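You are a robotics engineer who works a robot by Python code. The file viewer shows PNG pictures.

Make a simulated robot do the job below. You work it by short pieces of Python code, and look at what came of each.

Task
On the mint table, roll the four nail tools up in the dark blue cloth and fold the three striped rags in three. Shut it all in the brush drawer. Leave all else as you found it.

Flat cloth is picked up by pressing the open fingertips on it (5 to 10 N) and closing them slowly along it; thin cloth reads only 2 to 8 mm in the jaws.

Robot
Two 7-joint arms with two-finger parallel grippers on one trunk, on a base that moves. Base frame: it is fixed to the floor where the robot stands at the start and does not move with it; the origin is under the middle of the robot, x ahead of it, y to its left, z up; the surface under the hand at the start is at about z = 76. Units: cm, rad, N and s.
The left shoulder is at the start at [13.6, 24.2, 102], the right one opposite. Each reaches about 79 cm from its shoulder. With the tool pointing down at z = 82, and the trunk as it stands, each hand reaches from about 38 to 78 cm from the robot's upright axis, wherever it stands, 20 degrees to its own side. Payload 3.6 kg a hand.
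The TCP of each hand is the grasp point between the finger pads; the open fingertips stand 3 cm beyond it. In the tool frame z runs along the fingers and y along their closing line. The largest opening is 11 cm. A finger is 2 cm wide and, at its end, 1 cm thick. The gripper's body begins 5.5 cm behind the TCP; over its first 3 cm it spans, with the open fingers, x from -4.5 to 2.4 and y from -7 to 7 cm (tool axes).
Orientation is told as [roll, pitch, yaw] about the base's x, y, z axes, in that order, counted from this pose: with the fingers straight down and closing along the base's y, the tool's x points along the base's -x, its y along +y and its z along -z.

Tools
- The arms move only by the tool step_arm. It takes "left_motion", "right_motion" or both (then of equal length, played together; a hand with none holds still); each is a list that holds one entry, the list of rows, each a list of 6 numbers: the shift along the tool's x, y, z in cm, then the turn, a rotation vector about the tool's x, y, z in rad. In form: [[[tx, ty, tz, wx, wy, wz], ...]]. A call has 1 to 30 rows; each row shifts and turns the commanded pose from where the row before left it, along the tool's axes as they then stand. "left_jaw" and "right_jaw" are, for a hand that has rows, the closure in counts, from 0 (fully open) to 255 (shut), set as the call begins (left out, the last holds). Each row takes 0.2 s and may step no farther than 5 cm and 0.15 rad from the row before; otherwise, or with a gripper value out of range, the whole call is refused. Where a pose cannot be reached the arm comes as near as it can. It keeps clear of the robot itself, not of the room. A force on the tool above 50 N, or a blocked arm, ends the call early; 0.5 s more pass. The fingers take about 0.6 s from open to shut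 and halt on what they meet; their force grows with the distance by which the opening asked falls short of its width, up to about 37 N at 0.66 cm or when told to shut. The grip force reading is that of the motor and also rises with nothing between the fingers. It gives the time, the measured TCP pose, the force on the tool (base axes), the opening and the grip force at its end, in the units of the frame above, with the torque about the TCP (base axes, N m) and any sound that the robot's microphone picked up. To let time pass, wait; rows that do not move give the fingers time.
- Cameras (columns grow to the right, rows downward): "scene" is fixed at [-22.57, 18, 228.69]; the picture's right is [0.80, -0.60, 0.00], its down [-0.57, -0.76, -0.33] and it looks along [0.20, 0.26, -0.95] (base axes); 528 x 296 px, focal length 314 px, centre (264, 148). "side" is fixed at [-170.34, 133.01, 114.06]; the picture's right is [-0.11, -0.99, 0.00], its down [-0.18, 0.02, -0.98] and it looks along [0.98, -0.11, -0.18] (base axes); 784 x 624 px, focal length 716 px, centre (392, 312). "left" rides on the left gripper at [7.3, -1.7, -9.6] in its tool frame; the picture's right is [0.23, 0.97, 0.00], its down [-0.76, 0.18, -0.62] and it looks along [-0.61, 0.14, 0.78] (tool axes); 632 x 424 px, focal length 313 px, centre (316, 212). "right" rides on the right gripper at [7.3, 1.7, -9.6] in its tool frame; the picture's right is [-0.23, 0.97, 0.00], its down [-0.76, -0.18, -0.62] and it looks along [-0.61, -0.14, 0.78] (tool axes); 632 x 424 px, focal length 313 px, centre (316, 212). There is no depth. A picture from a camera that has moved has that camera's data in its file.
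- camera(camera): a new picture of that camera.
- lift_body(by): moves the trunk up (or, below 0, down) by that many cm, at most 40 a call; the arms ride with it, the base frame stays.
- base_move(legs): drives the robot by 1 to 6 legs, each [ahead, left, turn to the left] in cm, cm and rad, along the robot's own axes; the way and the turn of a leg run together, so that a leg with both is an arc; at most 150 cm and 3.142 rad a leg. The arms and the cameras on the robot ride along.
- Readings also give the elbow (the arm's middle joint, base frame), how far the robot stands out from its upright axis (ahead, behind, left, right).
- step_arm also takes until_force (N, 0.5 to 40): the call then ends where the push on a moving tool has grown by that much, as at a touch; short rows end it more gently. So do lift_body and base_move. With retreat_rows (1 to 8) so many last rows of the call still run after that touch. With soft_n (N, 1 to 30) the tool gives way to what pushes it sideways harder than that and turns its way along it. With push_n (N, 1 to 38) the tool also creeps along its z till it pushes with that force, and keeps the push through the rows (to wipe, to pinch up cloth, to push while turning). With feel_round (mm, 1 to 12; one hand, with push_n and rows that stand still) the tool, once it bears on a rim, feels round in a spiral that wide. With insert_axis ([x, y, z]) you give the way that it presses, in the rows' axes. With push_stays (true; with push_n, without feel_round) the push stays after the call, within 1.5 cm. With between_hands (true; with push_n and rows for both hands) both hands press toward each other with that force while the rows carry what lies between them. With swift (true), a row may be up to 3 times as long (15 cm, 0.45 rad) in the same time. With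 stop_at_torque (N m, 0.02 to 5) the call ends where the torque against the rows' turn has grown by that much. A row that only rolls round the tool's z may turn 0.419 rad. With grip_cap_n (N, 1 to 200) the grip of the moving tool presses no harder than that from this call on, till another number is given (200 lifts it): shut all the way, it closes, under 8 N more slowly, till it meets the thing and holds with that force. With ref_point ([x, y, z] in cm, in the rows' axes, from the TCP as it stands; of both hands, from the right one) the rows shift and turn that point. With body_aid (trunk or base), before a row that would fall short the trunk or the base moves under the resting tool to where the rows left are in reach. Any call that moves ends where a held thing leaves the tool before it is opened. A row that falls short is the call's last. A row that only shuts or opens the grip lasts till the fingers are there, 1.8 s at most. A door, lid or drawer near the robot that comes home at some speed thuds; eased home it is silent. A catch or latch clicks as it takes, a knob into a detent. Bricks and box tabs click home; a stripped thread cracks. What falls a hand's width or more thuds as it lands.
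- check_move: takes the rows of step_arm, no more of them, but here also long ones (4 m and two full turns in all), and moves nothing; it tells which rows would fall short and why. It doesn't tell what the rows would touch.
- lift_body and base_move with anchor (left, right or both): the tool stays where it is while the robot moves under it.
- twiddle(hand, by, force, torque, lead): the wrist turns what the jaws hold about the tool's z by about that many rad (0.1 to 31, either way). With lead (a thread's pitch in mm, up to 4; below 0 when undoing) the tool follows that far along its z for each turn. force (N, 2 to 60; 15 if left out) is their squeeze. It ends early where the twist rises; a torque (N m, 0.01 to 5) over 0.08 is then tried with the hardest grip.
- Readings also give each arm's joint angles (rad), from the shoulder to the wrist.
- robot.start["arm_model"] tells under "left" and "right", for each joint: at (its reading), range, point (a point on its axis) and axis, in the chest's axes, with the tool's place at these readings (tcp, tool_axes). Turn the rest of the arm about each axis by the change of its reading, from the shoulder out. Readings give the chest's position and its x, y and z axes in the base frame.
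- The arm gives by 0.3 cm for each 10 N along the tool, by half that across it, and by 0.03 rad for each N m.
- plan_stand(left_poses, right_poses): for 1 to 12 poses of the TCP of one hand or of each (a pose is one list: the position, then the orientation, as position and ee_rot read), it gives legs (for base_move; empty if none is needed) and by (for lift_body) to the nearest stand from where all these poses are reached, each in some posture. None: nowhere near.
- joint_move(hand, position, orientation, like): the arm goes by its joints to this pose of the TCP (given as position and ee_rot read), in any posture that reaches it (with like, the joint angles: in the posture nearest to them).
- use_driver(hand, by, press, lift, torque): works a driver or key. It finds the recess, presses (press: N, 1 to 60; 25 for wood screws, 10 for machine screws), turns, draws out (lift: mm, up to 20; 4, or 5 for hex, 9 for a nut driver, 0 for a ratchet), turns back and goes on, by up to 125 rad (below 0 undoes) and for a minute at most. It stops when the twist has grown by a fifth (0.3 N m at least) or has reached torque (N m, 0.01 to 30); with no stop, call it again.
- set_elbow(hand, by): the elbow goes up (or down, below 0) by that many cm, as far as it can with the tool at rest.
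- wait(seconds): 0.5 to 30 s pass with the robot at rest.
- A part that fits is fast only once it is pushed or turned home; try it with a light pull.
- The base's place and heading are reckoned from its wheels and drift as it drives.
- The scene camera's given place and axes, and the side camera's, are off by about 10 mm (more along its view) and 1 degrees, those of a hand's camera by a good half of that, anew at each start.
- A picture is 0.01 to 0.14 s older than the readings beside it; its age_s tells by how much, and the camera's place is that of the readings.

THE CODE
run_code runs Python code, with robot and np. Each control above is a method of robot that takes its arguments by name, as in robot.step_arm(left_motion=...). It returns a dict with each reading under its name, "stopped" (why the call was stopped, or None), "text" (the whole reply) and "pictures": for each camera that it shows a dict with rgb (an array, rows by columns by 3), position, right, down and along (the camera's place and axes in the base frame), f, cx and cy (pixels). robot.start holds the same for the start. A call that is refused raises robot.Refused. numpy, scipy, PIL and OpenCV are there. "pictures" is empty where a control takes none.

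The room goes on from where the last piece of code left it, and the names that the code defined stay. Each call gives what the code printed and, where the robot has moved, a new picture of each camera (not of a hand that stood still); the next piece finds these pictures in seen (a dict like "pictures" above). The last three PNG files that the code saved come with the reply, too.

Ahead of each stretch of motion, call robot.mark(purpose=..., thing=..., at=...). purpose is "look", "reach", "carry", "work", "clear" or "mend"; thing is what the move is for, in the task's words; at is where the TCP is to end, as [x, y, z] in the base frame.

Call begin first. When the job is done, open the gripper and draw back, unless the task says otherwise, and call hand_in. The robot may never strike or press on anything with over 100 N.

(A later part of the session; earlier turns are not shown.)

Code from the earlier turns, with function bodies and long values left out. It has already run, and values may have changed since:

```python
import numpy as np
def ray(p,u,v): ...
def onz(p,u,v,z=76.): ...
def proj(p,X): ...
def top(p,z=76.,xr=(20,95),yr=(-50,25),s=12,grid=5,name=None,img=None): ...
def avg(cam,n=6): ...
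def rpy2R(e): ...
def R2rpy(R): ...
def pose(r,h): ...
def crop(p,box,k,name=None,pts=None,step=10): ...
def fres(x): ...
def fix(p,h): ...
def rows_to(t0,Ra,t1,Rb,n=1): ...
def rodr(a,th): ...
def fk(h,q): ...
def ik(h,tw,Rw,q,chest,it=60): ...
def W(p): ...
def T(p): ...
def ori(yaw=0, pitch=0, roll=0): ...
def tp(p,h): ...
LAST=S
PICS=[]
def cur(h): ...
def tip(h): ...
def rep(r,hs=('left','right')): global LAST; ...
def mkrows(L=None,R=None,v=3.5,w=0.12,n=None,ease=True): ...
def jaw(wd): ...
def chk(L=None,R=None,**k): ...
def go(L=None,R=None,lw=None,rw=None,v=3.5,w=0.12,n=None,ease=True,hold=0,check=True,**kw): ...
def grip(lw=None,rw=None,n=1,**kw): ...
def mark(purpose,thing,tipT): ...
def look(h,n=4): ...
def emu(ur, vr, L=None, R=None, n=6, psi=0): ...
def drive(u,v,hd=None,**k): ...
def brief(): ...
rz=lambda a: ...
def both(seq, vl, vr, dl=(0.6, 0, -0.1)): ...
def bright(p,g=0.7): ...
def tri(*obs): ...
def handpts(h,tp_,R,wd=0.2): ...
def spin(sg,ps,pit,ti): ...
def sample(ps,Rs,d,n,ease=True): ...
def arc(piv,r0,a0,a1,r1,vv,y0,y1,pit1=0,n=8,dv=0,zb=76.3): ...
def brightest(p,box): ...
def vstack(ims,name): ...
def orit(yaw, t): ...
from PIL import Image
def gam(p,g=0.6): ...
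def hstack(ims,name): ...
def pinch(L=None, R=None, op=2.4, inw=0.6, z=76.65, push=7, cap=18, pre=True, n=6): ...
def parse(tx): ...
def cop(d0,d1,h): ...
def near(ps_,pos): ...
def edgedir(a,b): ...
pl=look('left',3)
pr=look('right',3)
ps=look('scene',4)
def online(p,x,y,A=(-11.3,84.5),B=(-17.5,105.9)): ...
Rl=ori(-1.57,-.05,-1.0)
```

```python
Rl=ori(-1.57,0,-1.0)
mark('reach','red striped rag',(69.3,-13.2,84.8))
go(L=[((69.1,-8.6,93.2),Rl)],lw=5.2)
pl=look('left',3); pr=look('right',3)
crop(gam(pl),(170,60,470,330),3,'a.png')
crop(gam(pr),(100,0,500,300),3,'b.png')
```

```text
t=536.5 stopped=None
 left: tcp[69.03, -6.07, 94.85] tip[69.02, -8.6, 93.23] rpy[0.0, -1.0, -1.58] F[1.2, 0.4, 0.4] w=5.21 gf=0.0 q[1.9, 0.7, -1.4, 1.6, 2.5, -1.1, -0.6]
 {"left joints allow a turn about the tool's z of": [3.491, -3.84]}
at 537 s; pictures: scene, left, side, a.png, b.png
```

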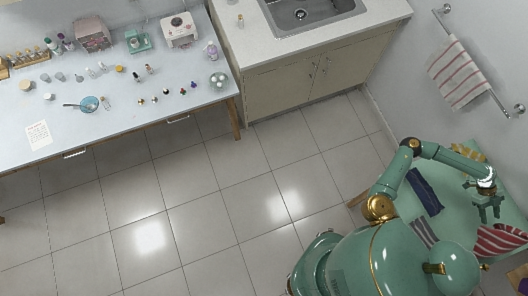

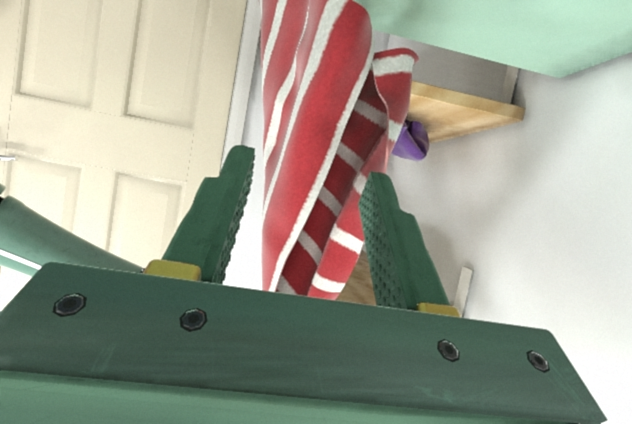

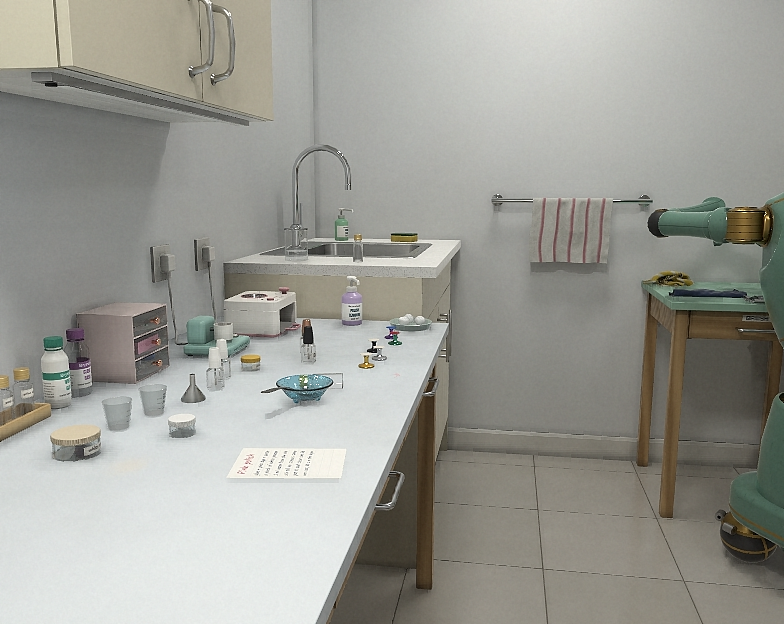

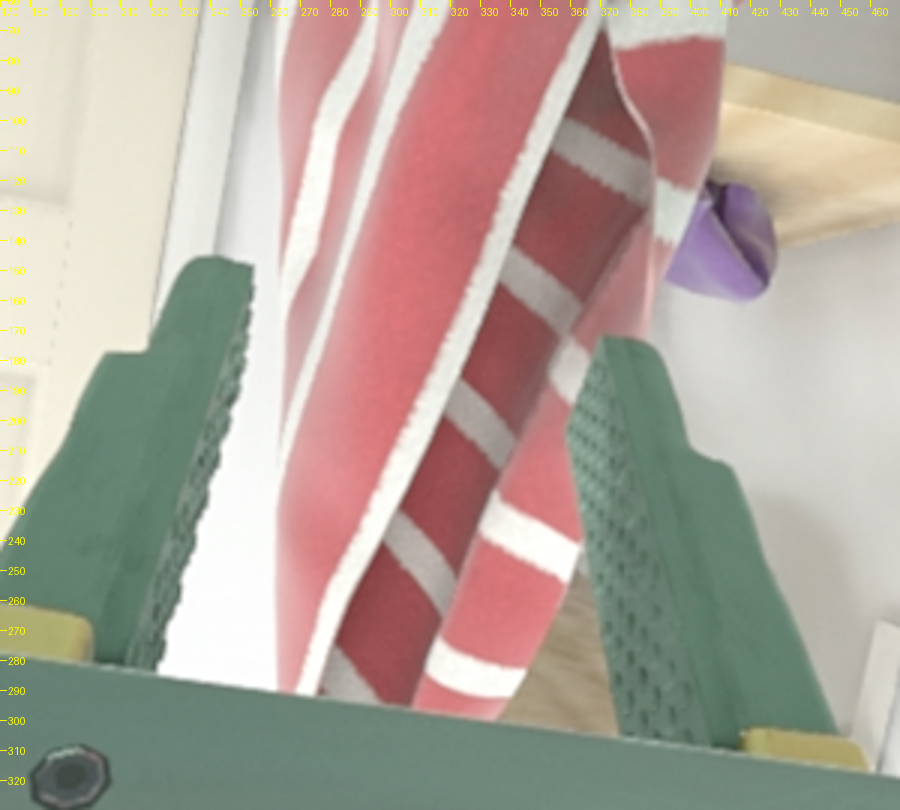

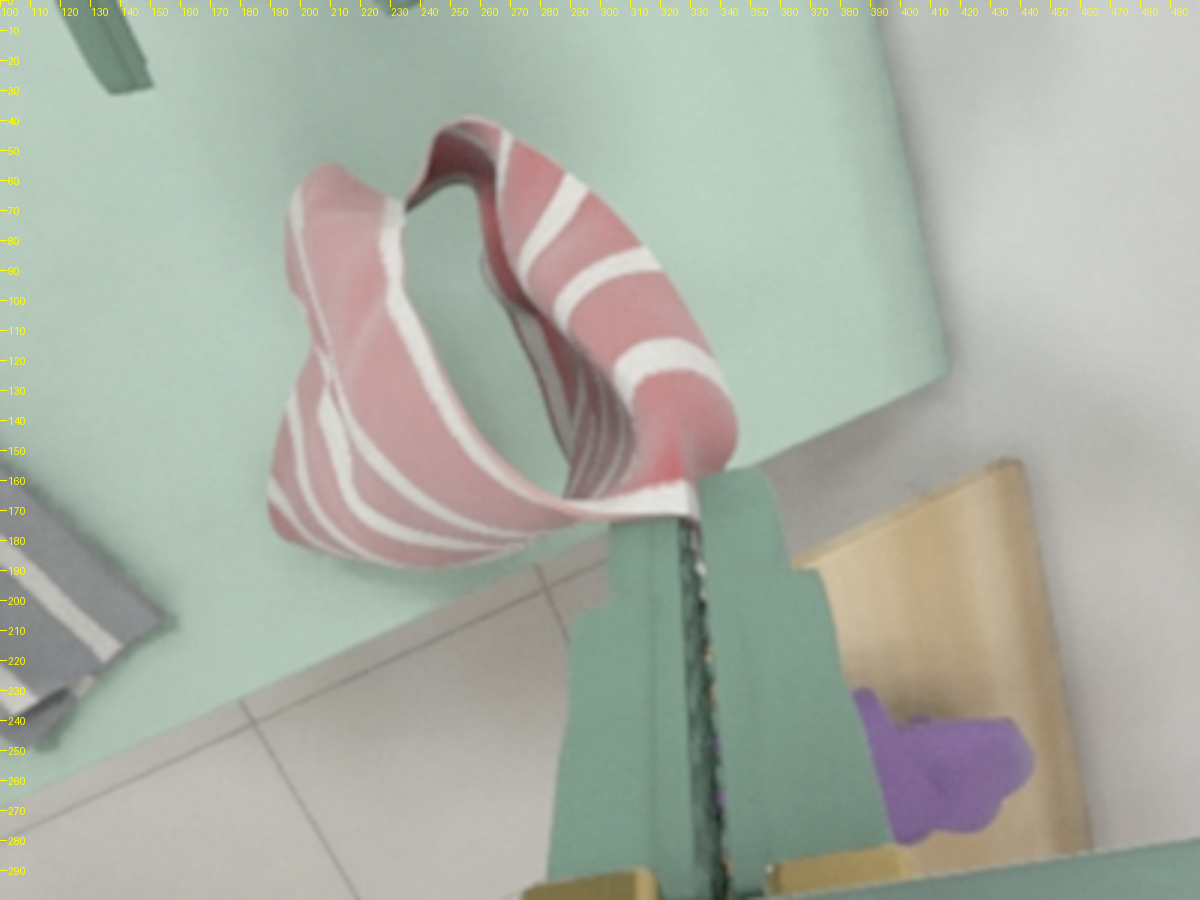

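```python
plo=[p for h,p in PICS if h=='left'][-2]
print('side stripe2',tri((plo,317,237),(pl,387,119)),tri((plo,318,247),(pl,388,137)))
print('side tip',tri((plo,308,203),(pl,371,53)))
print('white corner',tri((plo,306,187),(pl,368,15)))
pts=[]
for c in [(69.1,-14.8,90.8),(69.1,-13.3,85)]:
    for s in(-2.6,2.6,3.6):
        for x in(-1,1): pts.append(np.array(c)+s*Rl[:,1]+x*Rl[:,0])
crop(gam(pl),(230,0,450,230),4,'a.png',pts=proj(pl,pts)[0])
for q in [(368,15),(372,50),(355,100),(340,145),(322,188),(298,235)]: print('white',q,online(pl,*q,A=(-11.5,84.5),B=(-17.5,105.9)))
```

```text
side stripe2 (array([ 72.9 , -10.99,  89.43]), [0.13, 0.13]) (array([ 73.09, -10.82,  90.41]), [0.13, 0.13])
side tip (array([ 71.5 , -11.34,  86.07]), [0.22, 0.22])
white corner (array([ 70.87, -10.47,  84.66]), [0.3, 0.3])
white (368, 15) [ 70.74 -11.4   84.14]
white (372, 50) [ 71.41 -11.82  85.66]
white (355, 100) [ 71.14 -12.57  88.31]
white (340, 145) [ 70.88 -13.31  90.94]
white (322, 188) [ 70.38 -14.1   93.77]
white (298, 235) [ 69.47 -15.07  97.24]
at 537 s; pictures: a.png
```

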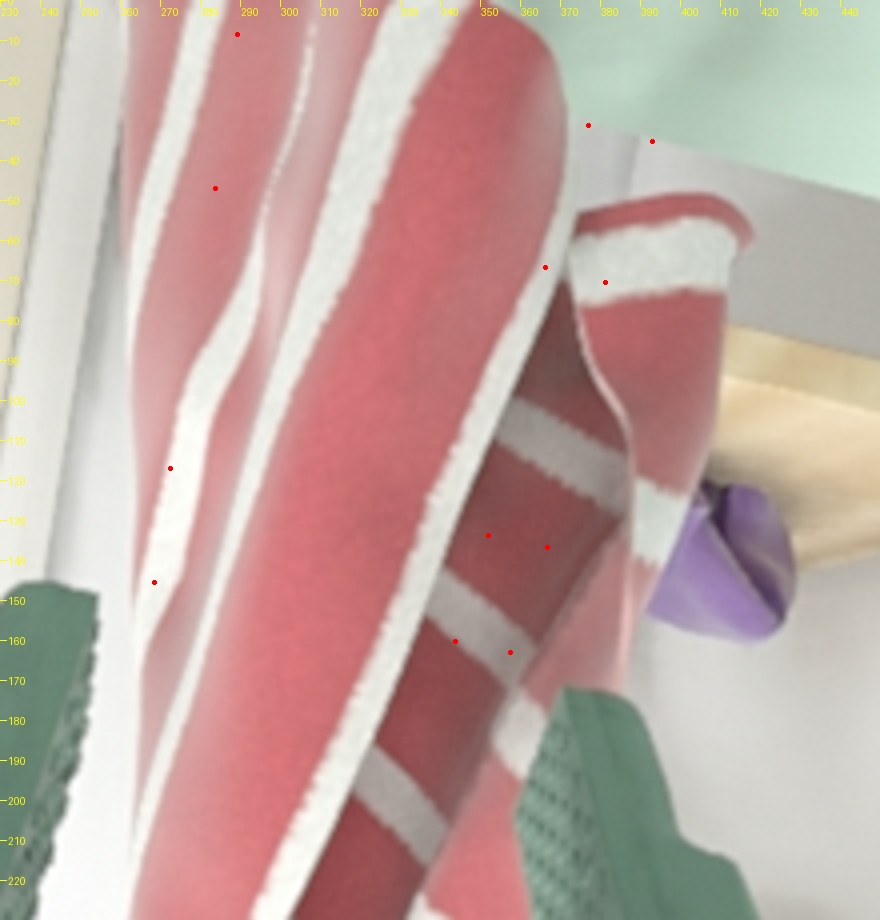

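```python
go(L=[((68.8,-13.2,90.3),Rl),((68.9,-12.7,84.7),Rl)],v=1.6)
pl=look('left',3); pr=look('right',3)
crop(gam(pl),(170,60,470,330),3,'a.png')
crop(gam(pr),(100,0,400,220),4,'b.png')
```

```text
t=538.8 stopped=None
 left: tcp[68.91, -10.11, 86.32] tip[68.93, -12.64, 84.7] rpy[0.01, -1.0, -1.57] F[1.3, 0.4, 0.9] w=5.21 gf=0.1 q[1.7, 0.6, -1.5, 1.6, 2.4, -0.9, -0.6]
 {"left joints allow a turn about the tool's z of": [2.618, -4.014]}
at 539 s; pictures: scene, left, side, a.png, b.png
```

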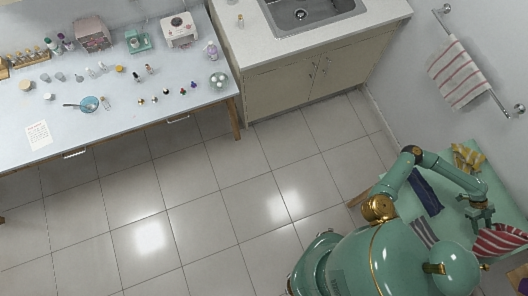

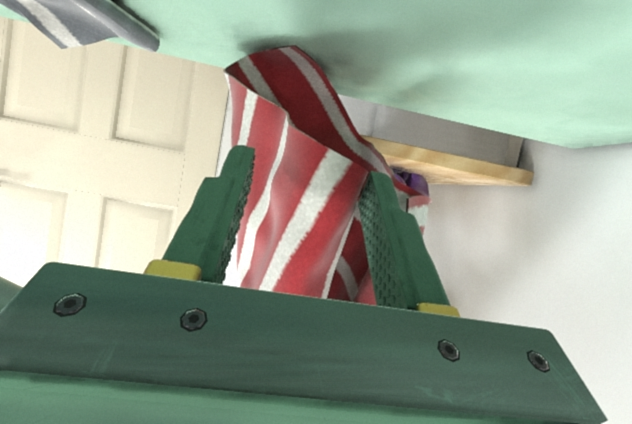

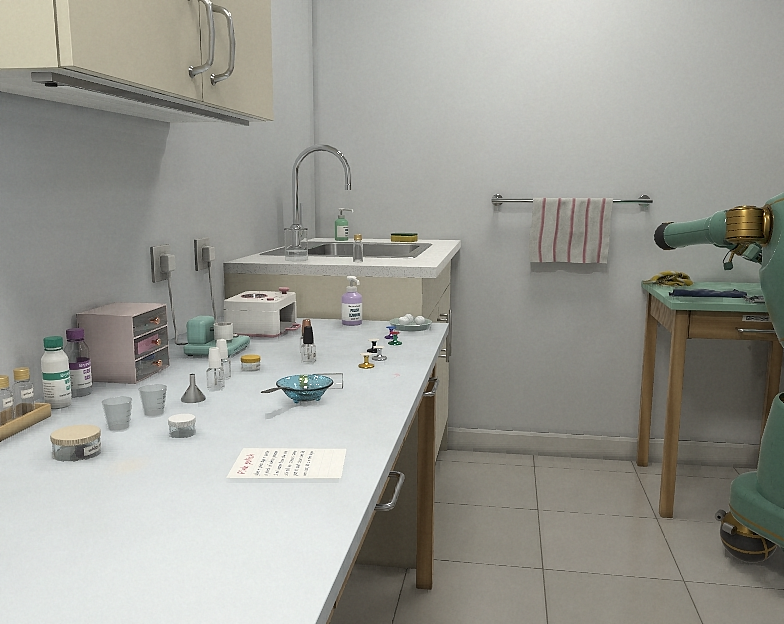

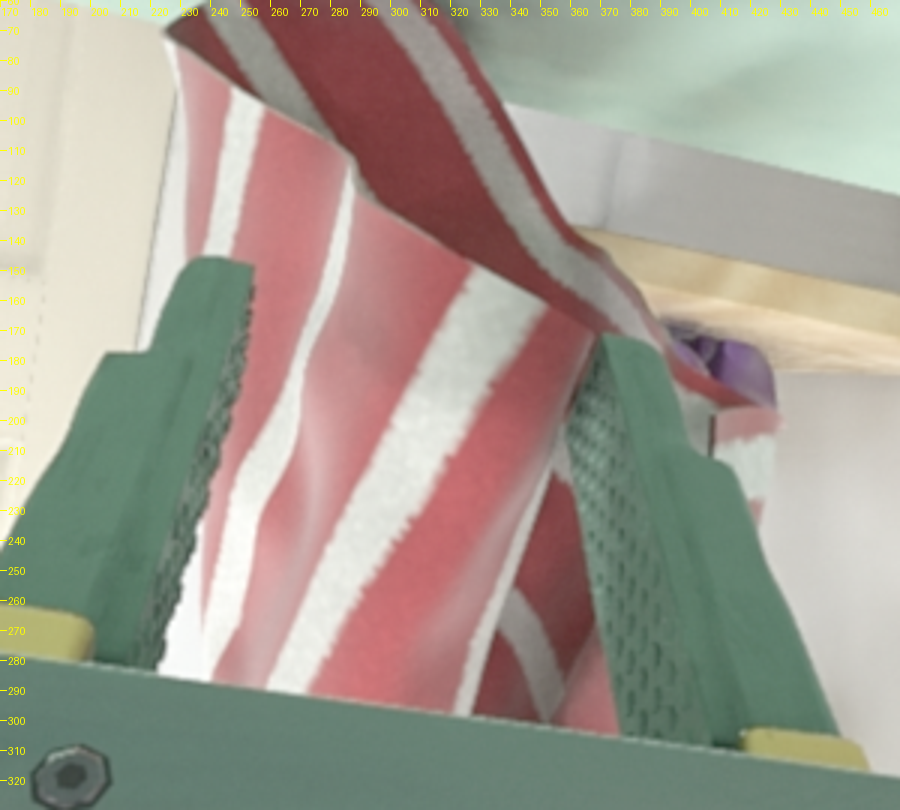

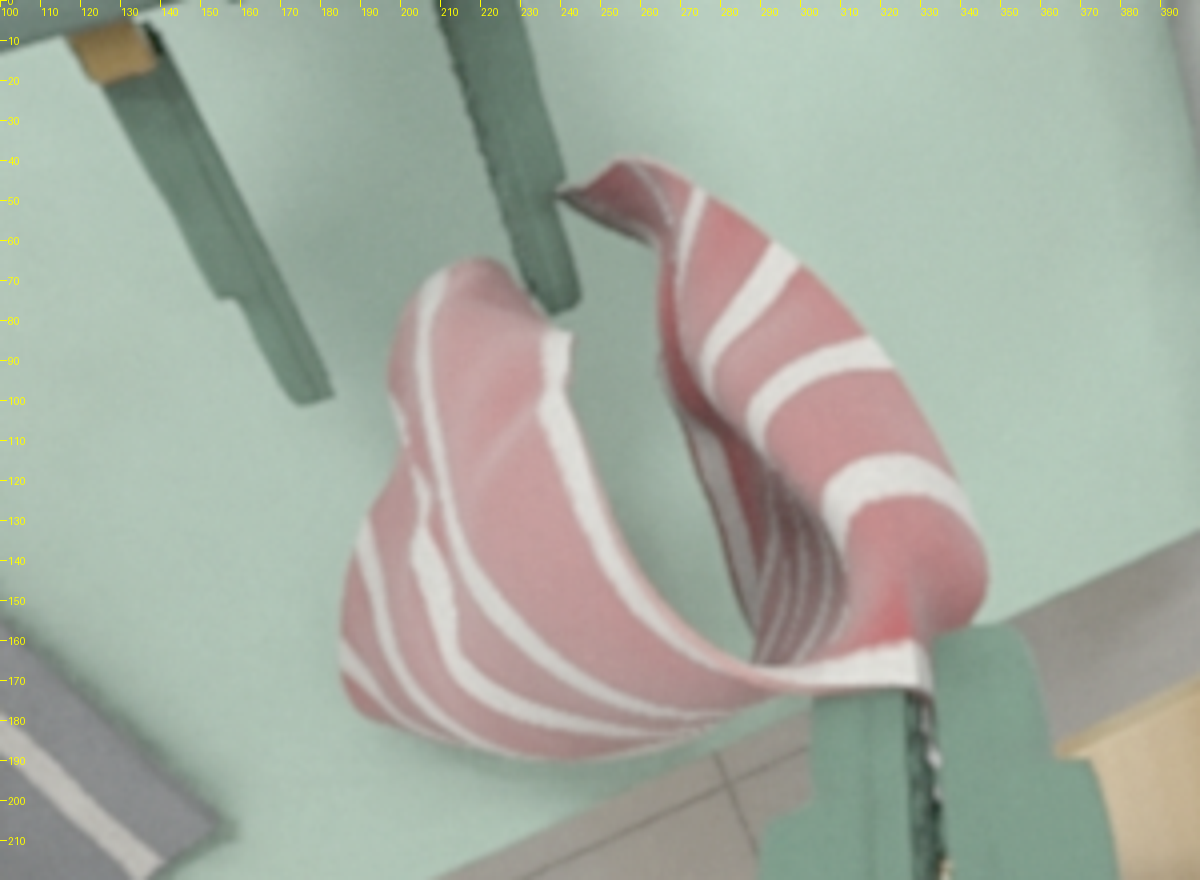

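```python
go(L=[((69.9,-13.0,84.6),Rl),((69.9,-15.0,84.1),Rl)],v=1.2)
pl=look('left',3); pr=look('right',3)
crop(gam(pl),(170,60,470,330),3,'a.png')
crop(gam(pr),(100,0,400,220),4,'b.png')
```

```text
t=540.2 stopped=None
 left: tcp[69.9, -12.51, 85.68] tip[69.89, -15.03, 84.05] rpy[-0.01, -1.0, -1.56] F[1.5, 0.9, 0.5] w=5.21 gf=0.0 q[1.7, 0.5, -1.5, 1.5, 2.4, -0.9, -0.6]
 {"left joints allow a turn about the tool's z of": [2.618, -4.014]}
at 541 s; pictures: scene, left, side, a.png, b.png
```

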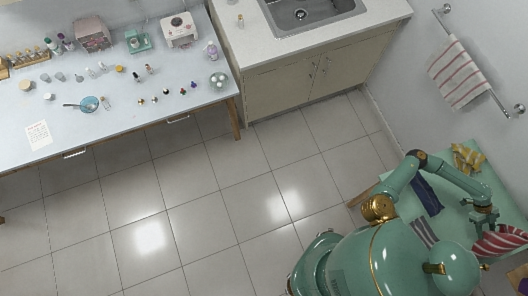

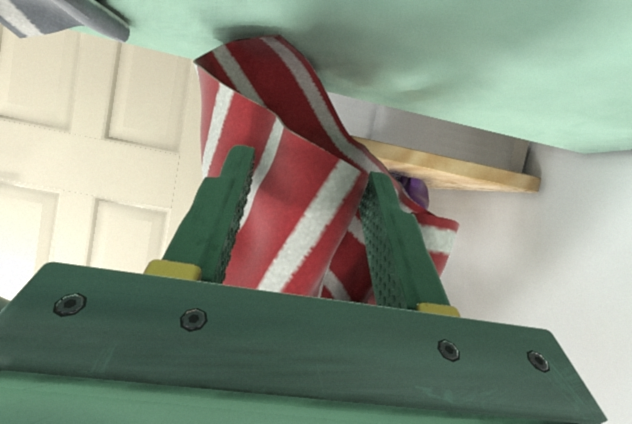

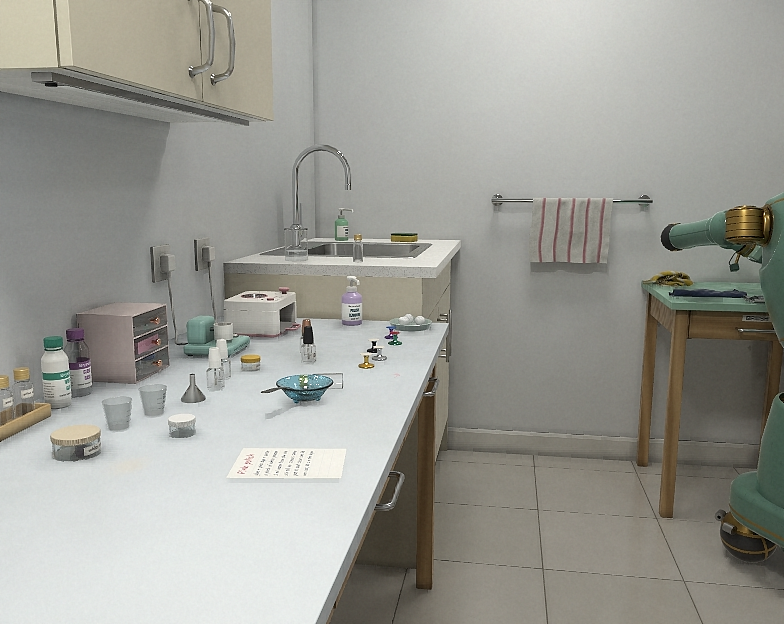

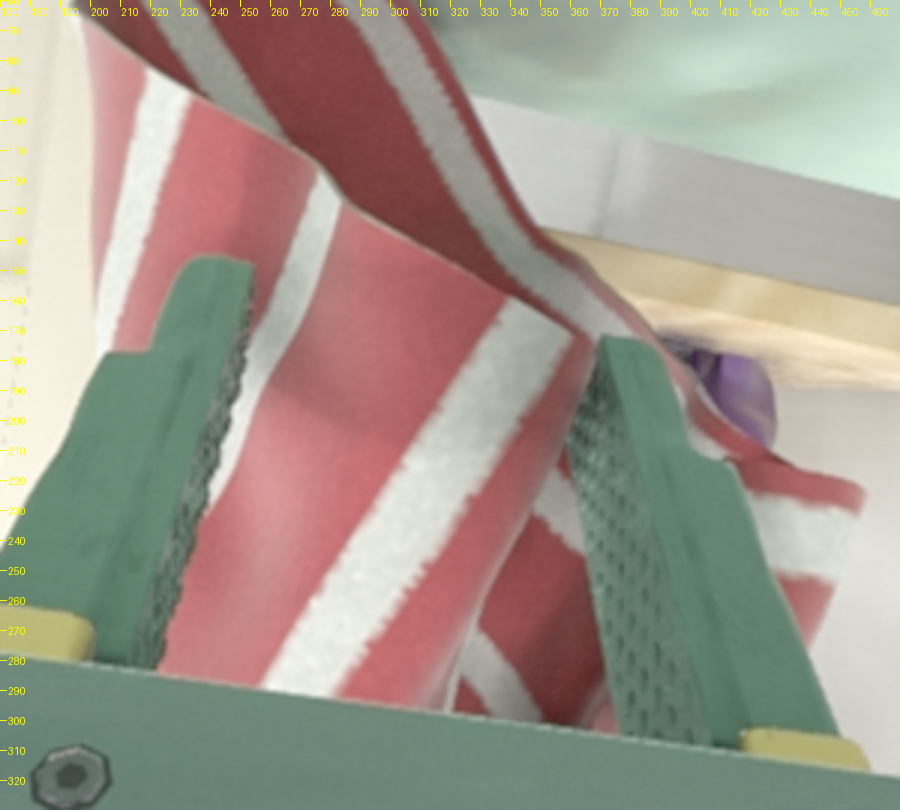

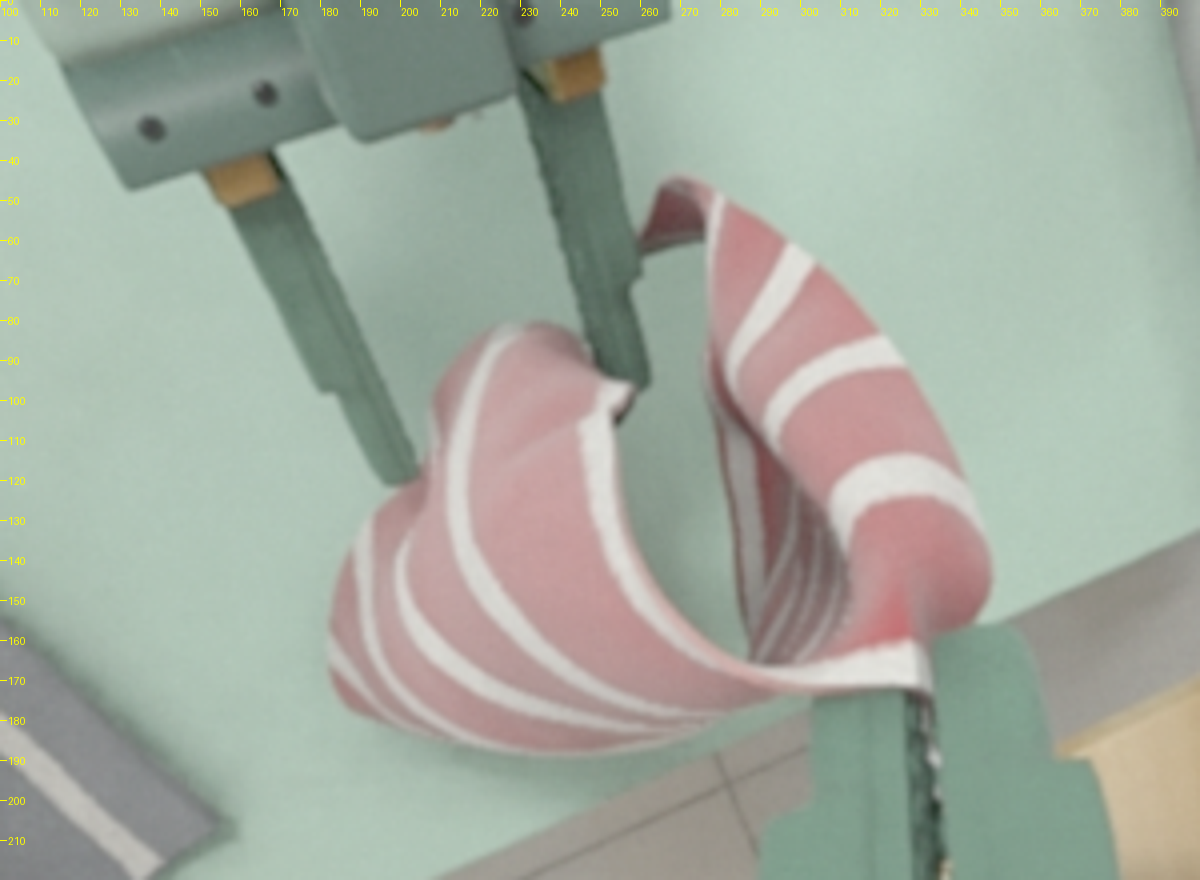

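```python
go(L=[((70.3,-14.7,84.2),Rl)],lw=0,n=3,hold=3,ease=False,grip_cap_n=18,check=False)
pl=look('left',3); pr=look('right',3)
crop(gam(pl),(170,60,470,330),3,'a.png')
crop(gam(pr),(100,0,400,220),4,'b.png')
```

```text
t=542.5 stopped=None
 left: tcp[70.29, -12.19, 85.85] tip[70.28, -14.72, 84.23] rpy[0.0, -1.0, -1.58] F[1.3, 0.7, 0.3] w=1.49 gf=0.0 q[1.7, 0.5, -1.4, 1.5, 2.4, -1.0, -0.7]
 {'left_mean force': [1.47, 0.07, 0.31], 'right_mean force': [0.78, 0.31, 0.4], "left joints allow a turn about the tool's z of": [2.618, -4.014]}
at 543 s; pictures: scene, left, side, a.png, b.png
```

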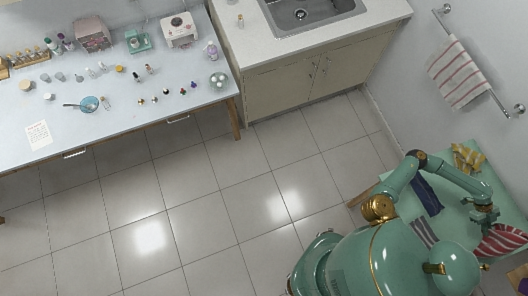

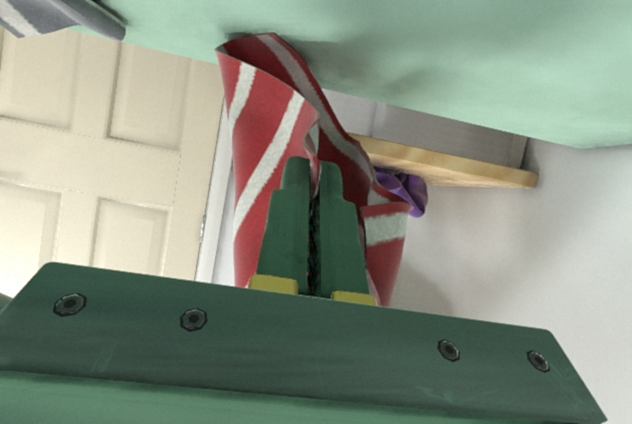

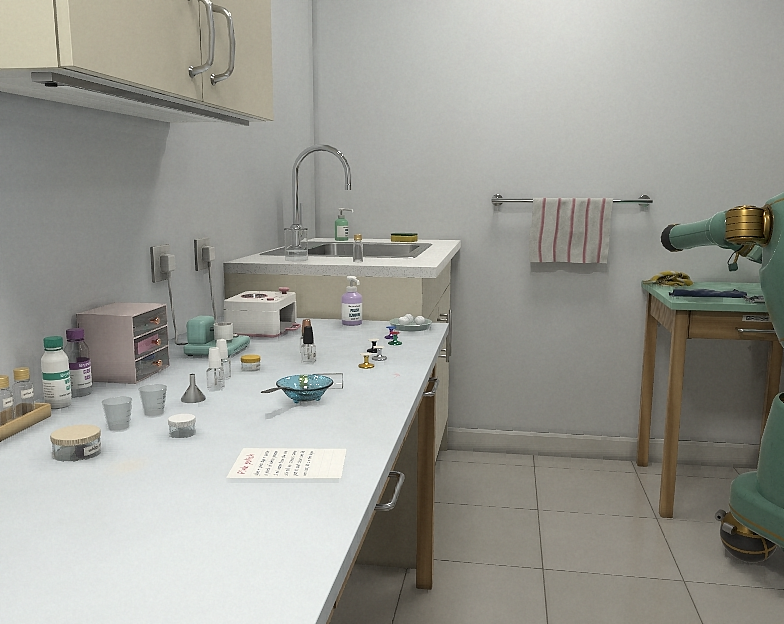

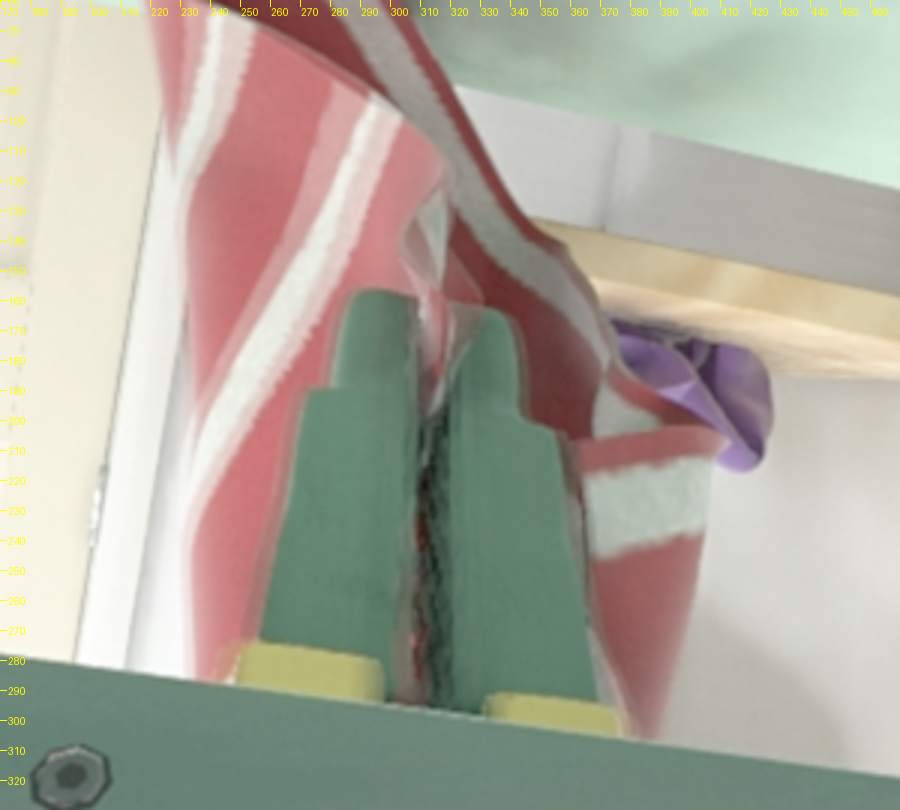

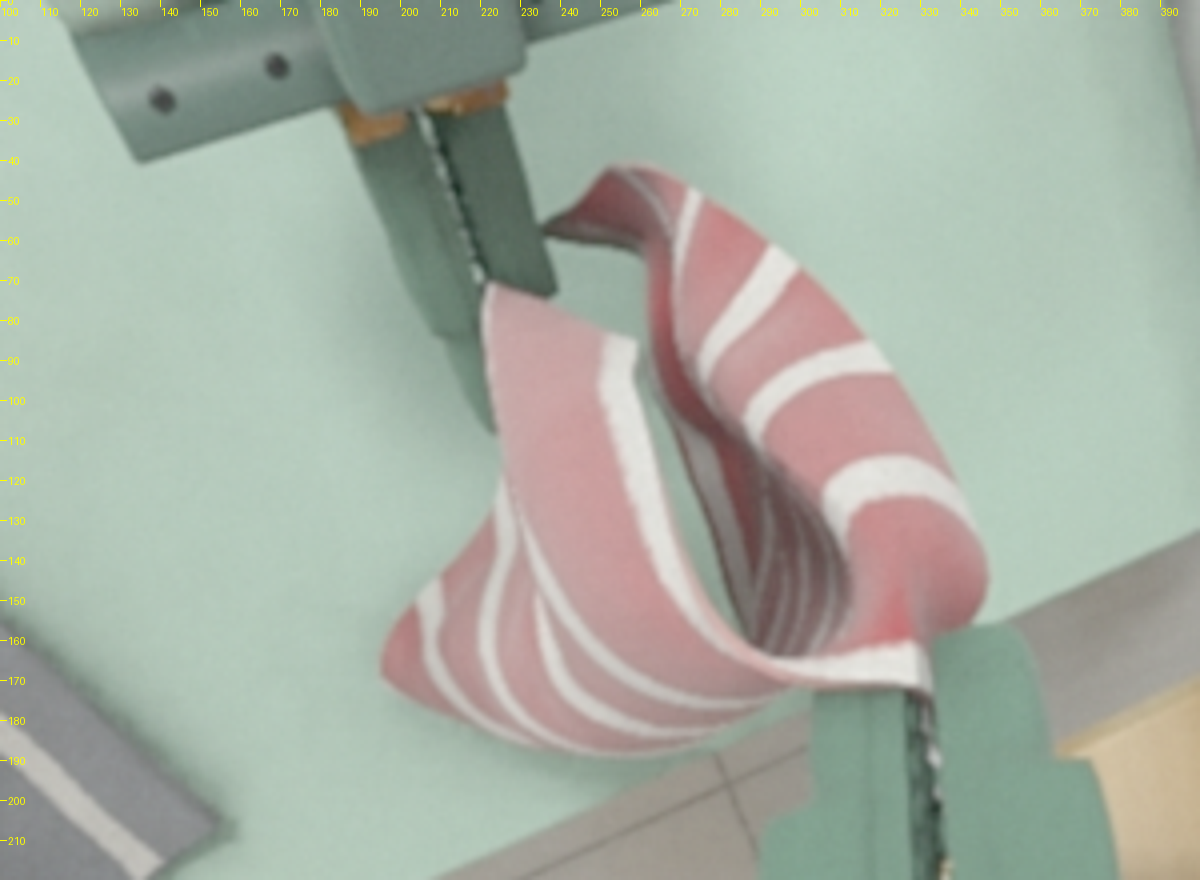

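```python
r=robot.wait(seconds=0.5); rep(r,['left','right'])
print(chk(L=[((70,-8,90),ori(-1.57,-.15,-.8)),((70,-3.5,102),ori(-1.57,-.4,-.3))],R=[((70,-20,105),ori(-1.57,-.45,.2)),((70,-22,103),ori(-1.57,-.45,.15))]))
```

```text
t=543.9 stopped=None
 left: tcp[70.25, -12.17, 85.85] tip[70.25, -14.7, 84.23] rpy[-0.0, -1.0, -1.57] F[1.8, 0.3, 0.8] w=0.25 gf=19.0 q[1.7, 0.5, -1.4, 1.5, 2.4, -1.0, -0.7]
 right: tcp[68.72, -19.58, 108.65] tip[70.02, -18.91, 106.03] rpy[0.45, 0.25, -1.57] F[0.6, 0.5, 0.5] w=0.19 gf=19.5 q[2.5, 0.5, -1.6, 1.6, -1.9, 1.7, -0.9]
 {'left_mean force': [1.69, -0.05, 0.66], 'right_mean force': [0.78, 0.34, 0.34]}
9 rows: every row is in reach
at 544 s; pictures: scene, side
```

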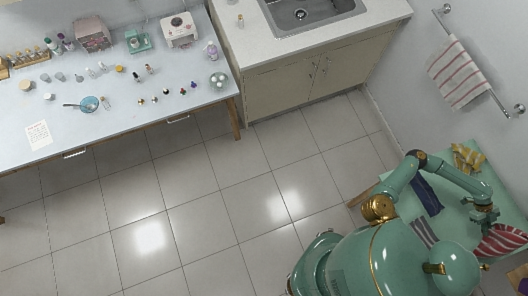

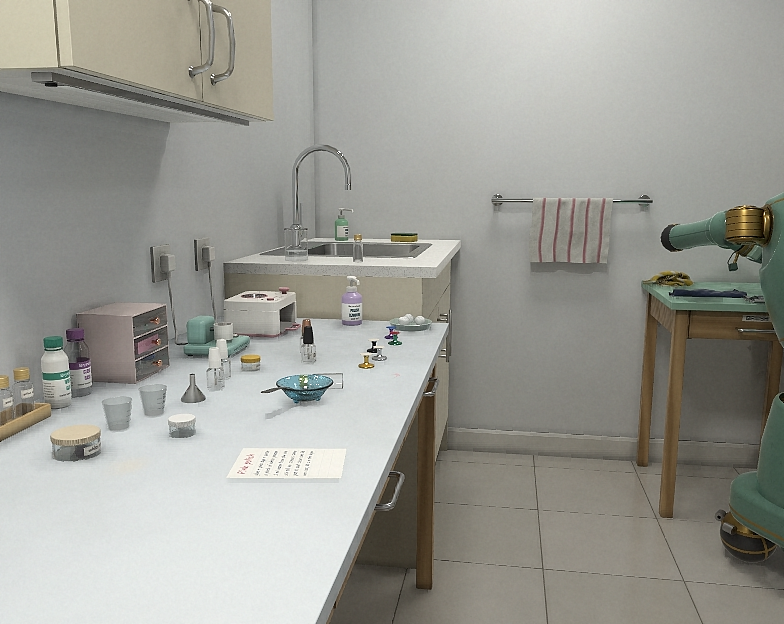

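```python
mark('work','red striped rag',(70,-3.5,100.5))
go(L=[((70,-7.5,89.5),ori(-1.57,-.15,-.8)),((70,-2.8,100.5),ori(-1.57,-.4,-.3))],R=[((70,-20,105),ori(-1.57,-.45,.2)),((70,-22.3,103.5),ori(-1.57,-.45,.15))],v=3)
pl=look('left',3); pr=look('right',3); ps=look('scene',3)
hstack([Image.fromarray(gam(pl)['rgb']),Image.fromarray(gam(pr)['rgb'])],'a.png')
crop(ps,(390,170,528,296),6,'c.png')
```

```text
t=546.2 stopped=None
 left: tcp[68.9, -2.0, 103.17] tip[70.06, -2.81, 100.53] rpy[0.4, -0.3, -1.57] F[0.6, -0.3, -0.1] w=0.25 gf=19.3 q[2.5, 0.6, -1.7, 1.7, 2.2, -1.4, 0.1]
 right: tcp[68.71, -22.74, 106.11] tip[70.02, -22.33, 103.44] rpy[0.45, 0.15, -1.57] F[0.4, 0.7, 0.7] w=0.19 gf=19.4 q[2.5, 0.6, -1.6, 1.7, -1.9, 1.7, -0.9]
 {"left joints allow a turn about the tool's z of": [3.84, -3.491], "right joints allow a turn about the tool's z of": [4.363, -2.094]}
at 548 s; pictures: scene, right, left, side, a.png, c.png
```

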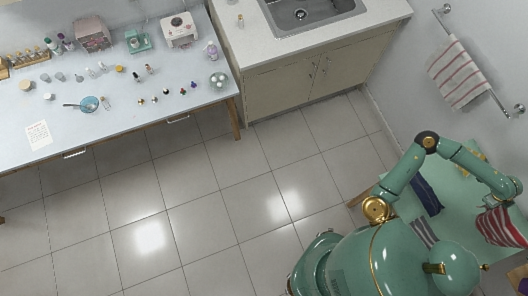

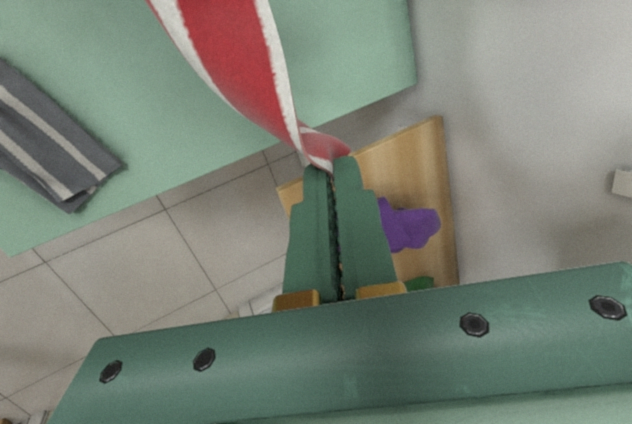

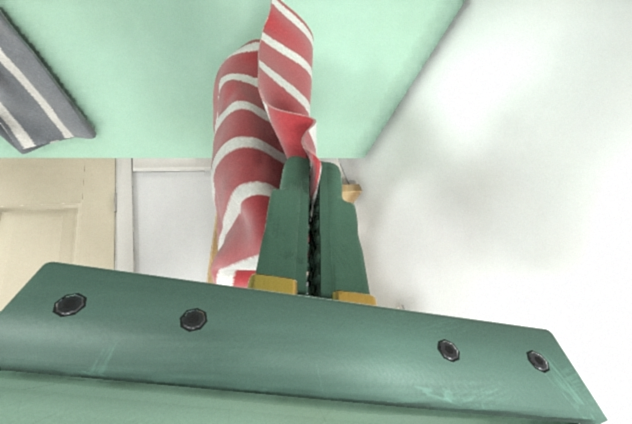

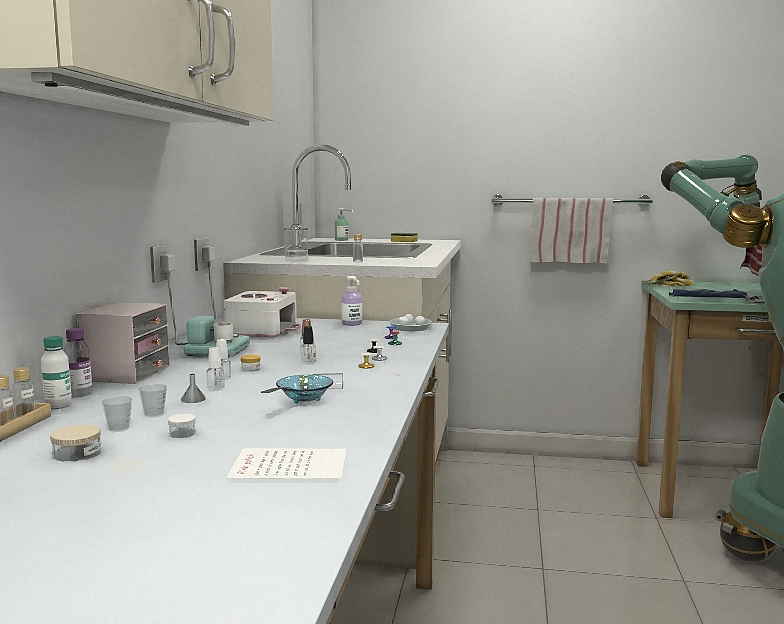

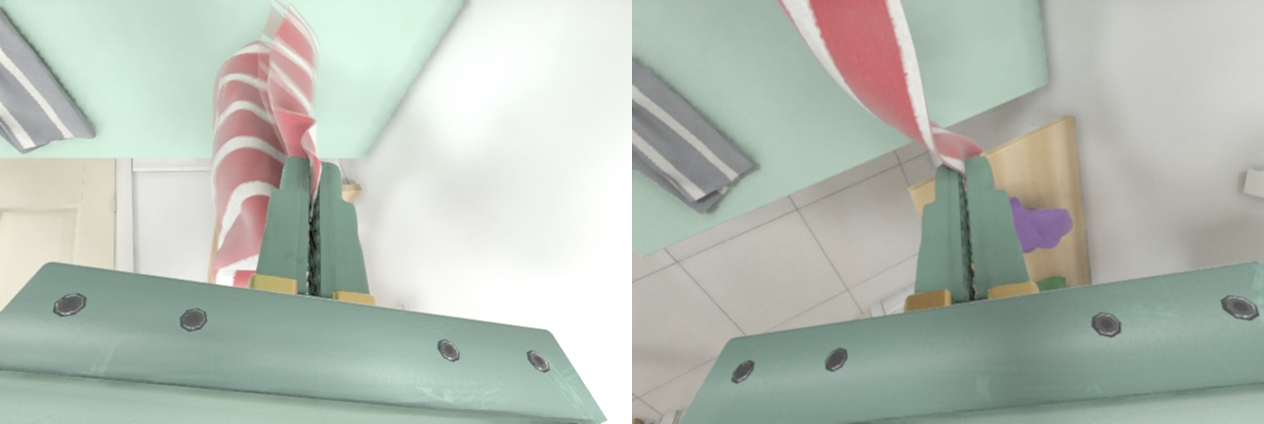

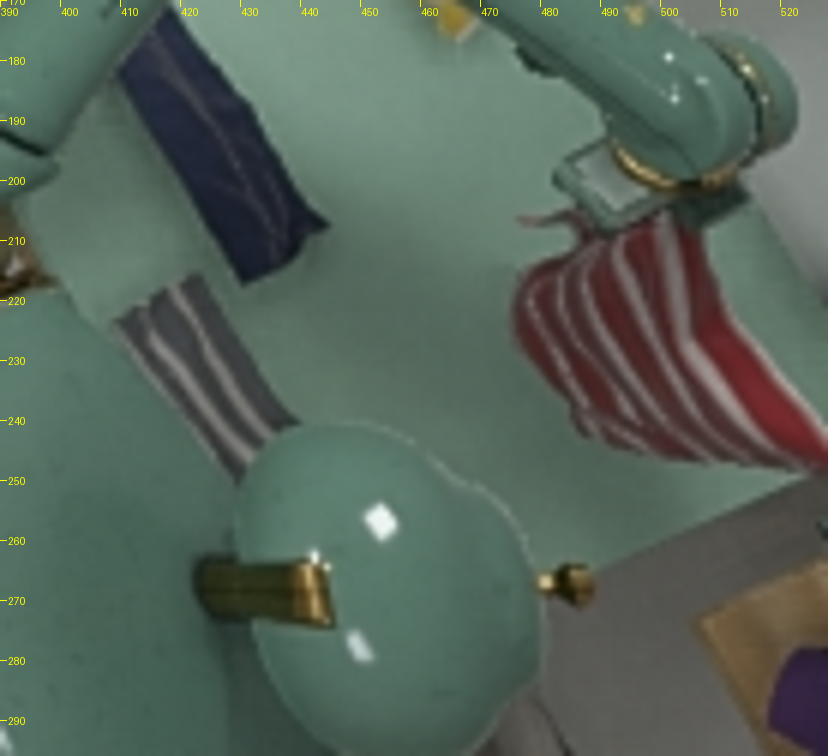

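```python
go(L=[((70,1.3,100.3),ori(-1.57,-.4,-.2))],R=[((70,-23.3,103.5),ori(-1.57,-.45,.15))],n=8,ease=False,until_force=2.0)
pl=look('left',3); pr=look('right',3); ps=look('scene',3)
hstack([Image.fromarray(gam(pl)['rgb']),Image.fromarray(gam(pr)['rgb'])],'a.png')
crop(ps,(390,170,528,296),6,'c.png')
```

```text
t=550.7 stopped=stopped in row 8 (right hand): the force on the tool changed by as much as was asked; the commanded pose now lies on the row's line, as far along as the tool got
 left: tcp[68.77, 1.54, 102.96] tip[69.94, 0.98, 100.26] rpy[0.4, -0.2, -1.57] F[0.7, -1.5, -0.1] w=0.25 gf=19.0 q[2.5, 0.6, -1.8, 1.8, 2.2, -1.5, 0.0]
 right: tcp[68.67, -23.56, 106.18] tip[69.98, -23.15, 103.51] rpy[0.45, 0.15, -1.57] F[0.4, 1.9, 0.4] w=0.19 gf=19.0 q[2.5, 0.6, -1.6, 1.7, -1.9, 1.7, -0.9]
 {"left joints allow a turn about the tool's z of": [3.665, -3.316], "right joints allow a turn about the tool's z of": [4.363, -2.094], 'stopped in row 8 (right hand)': "the force on the tool changed by as much as was asked; the commanded pose now lies on the row's line, as far along as the tool got"}
at 552 s; pictures: scene, right, left, side, a.png, c.png
```

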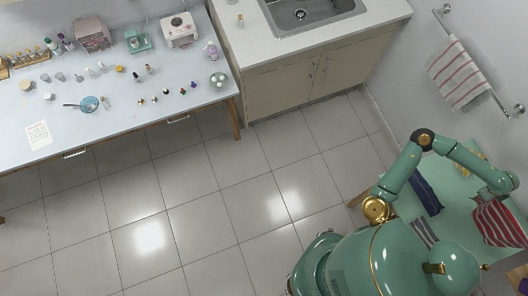

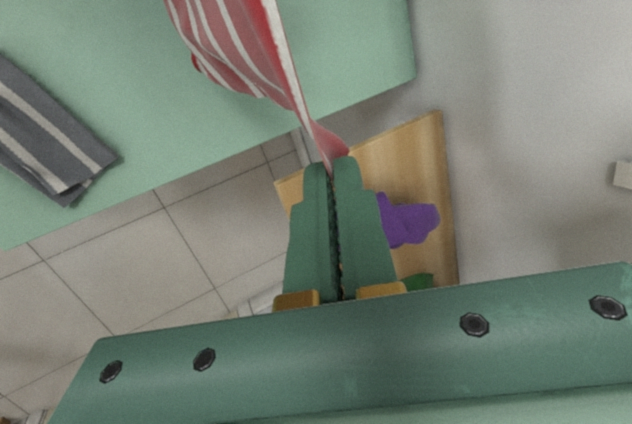

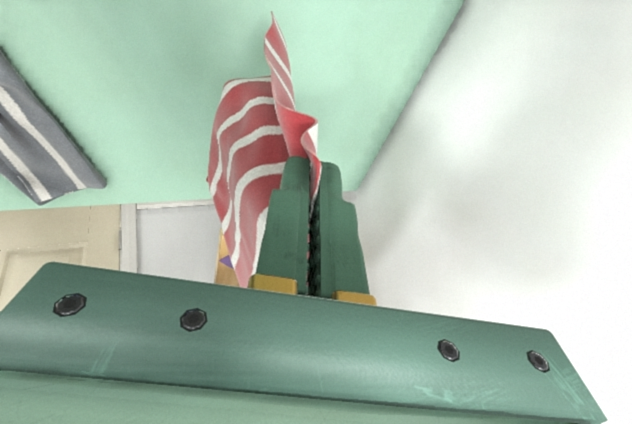

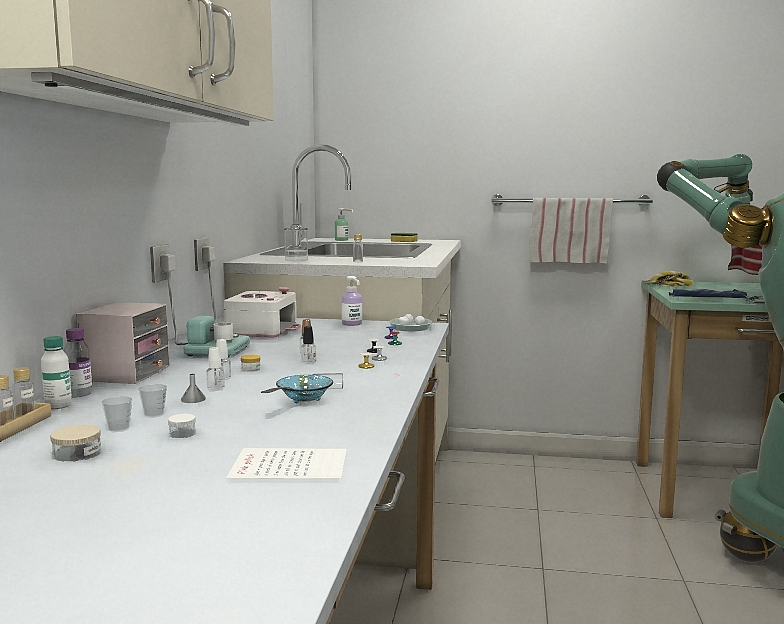

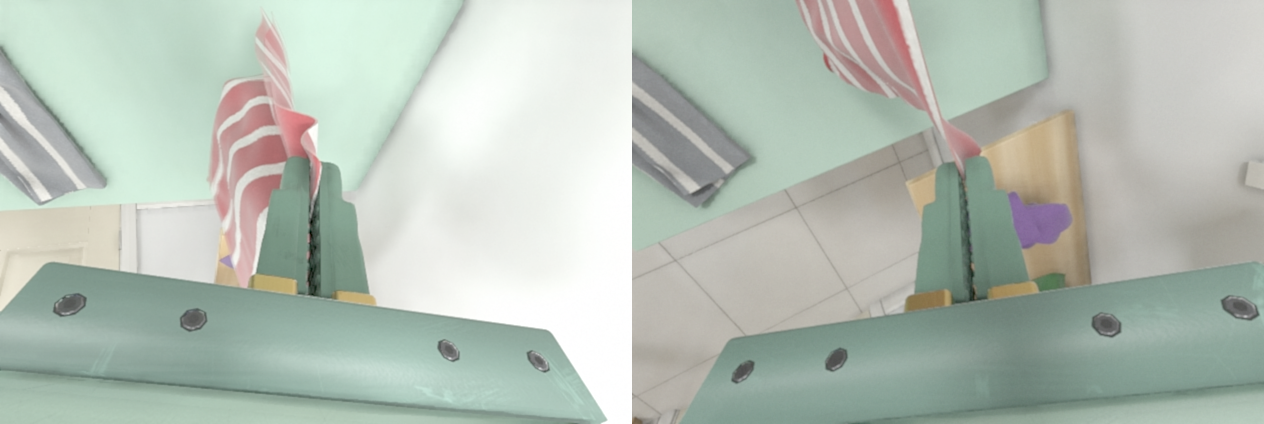

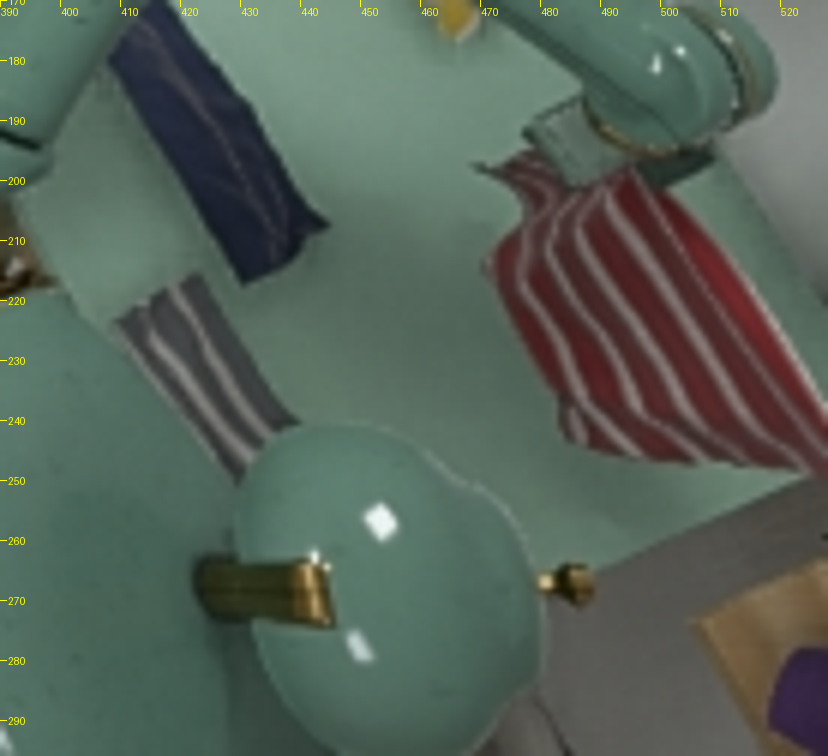

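```python
vR,vL=-24.2,-0.7
Rp=[((79,vR,100.5),ori(-1.57,-.5,.15)),((72,vR,96.5),ori(-1.57,-.4,.15)),((66.5,vR,91),ori(-1.57,-.25,.15)),((60.5,vR,85),ori(-1.57,-.05,.15))]
Lp=[((79.4,vL,97.3),ori(-1.57,-.5,-.15)),((72.6,vL,93.3),ori(-1.57,-.4,-.15)),((67.1,vL,87.8),ori(-1.57,-.25,-.1)),((61.1,vL,81.8),ori(-1.57,-.05,-.1))]
print(chk(L=Lp,R=Rp,v=2.5))
R2=Rp+[((63,vR,82.5),ori(-1.57,.3,.15)),((66,vR,77.5),ori(-1.57,.55,.1))]
L2=Lp+[((62.3,vL,80),ori(-1.57,.1,-.1)),((63.2,vL,77.3),ori(-1.57,.2,-.05))]
print(chk(L=L2,R=R2,v=2.5))
```

```text
15 rows: every row is in reach
20 rows: every row is in reach
at 552 s; pictures: scene, side
```

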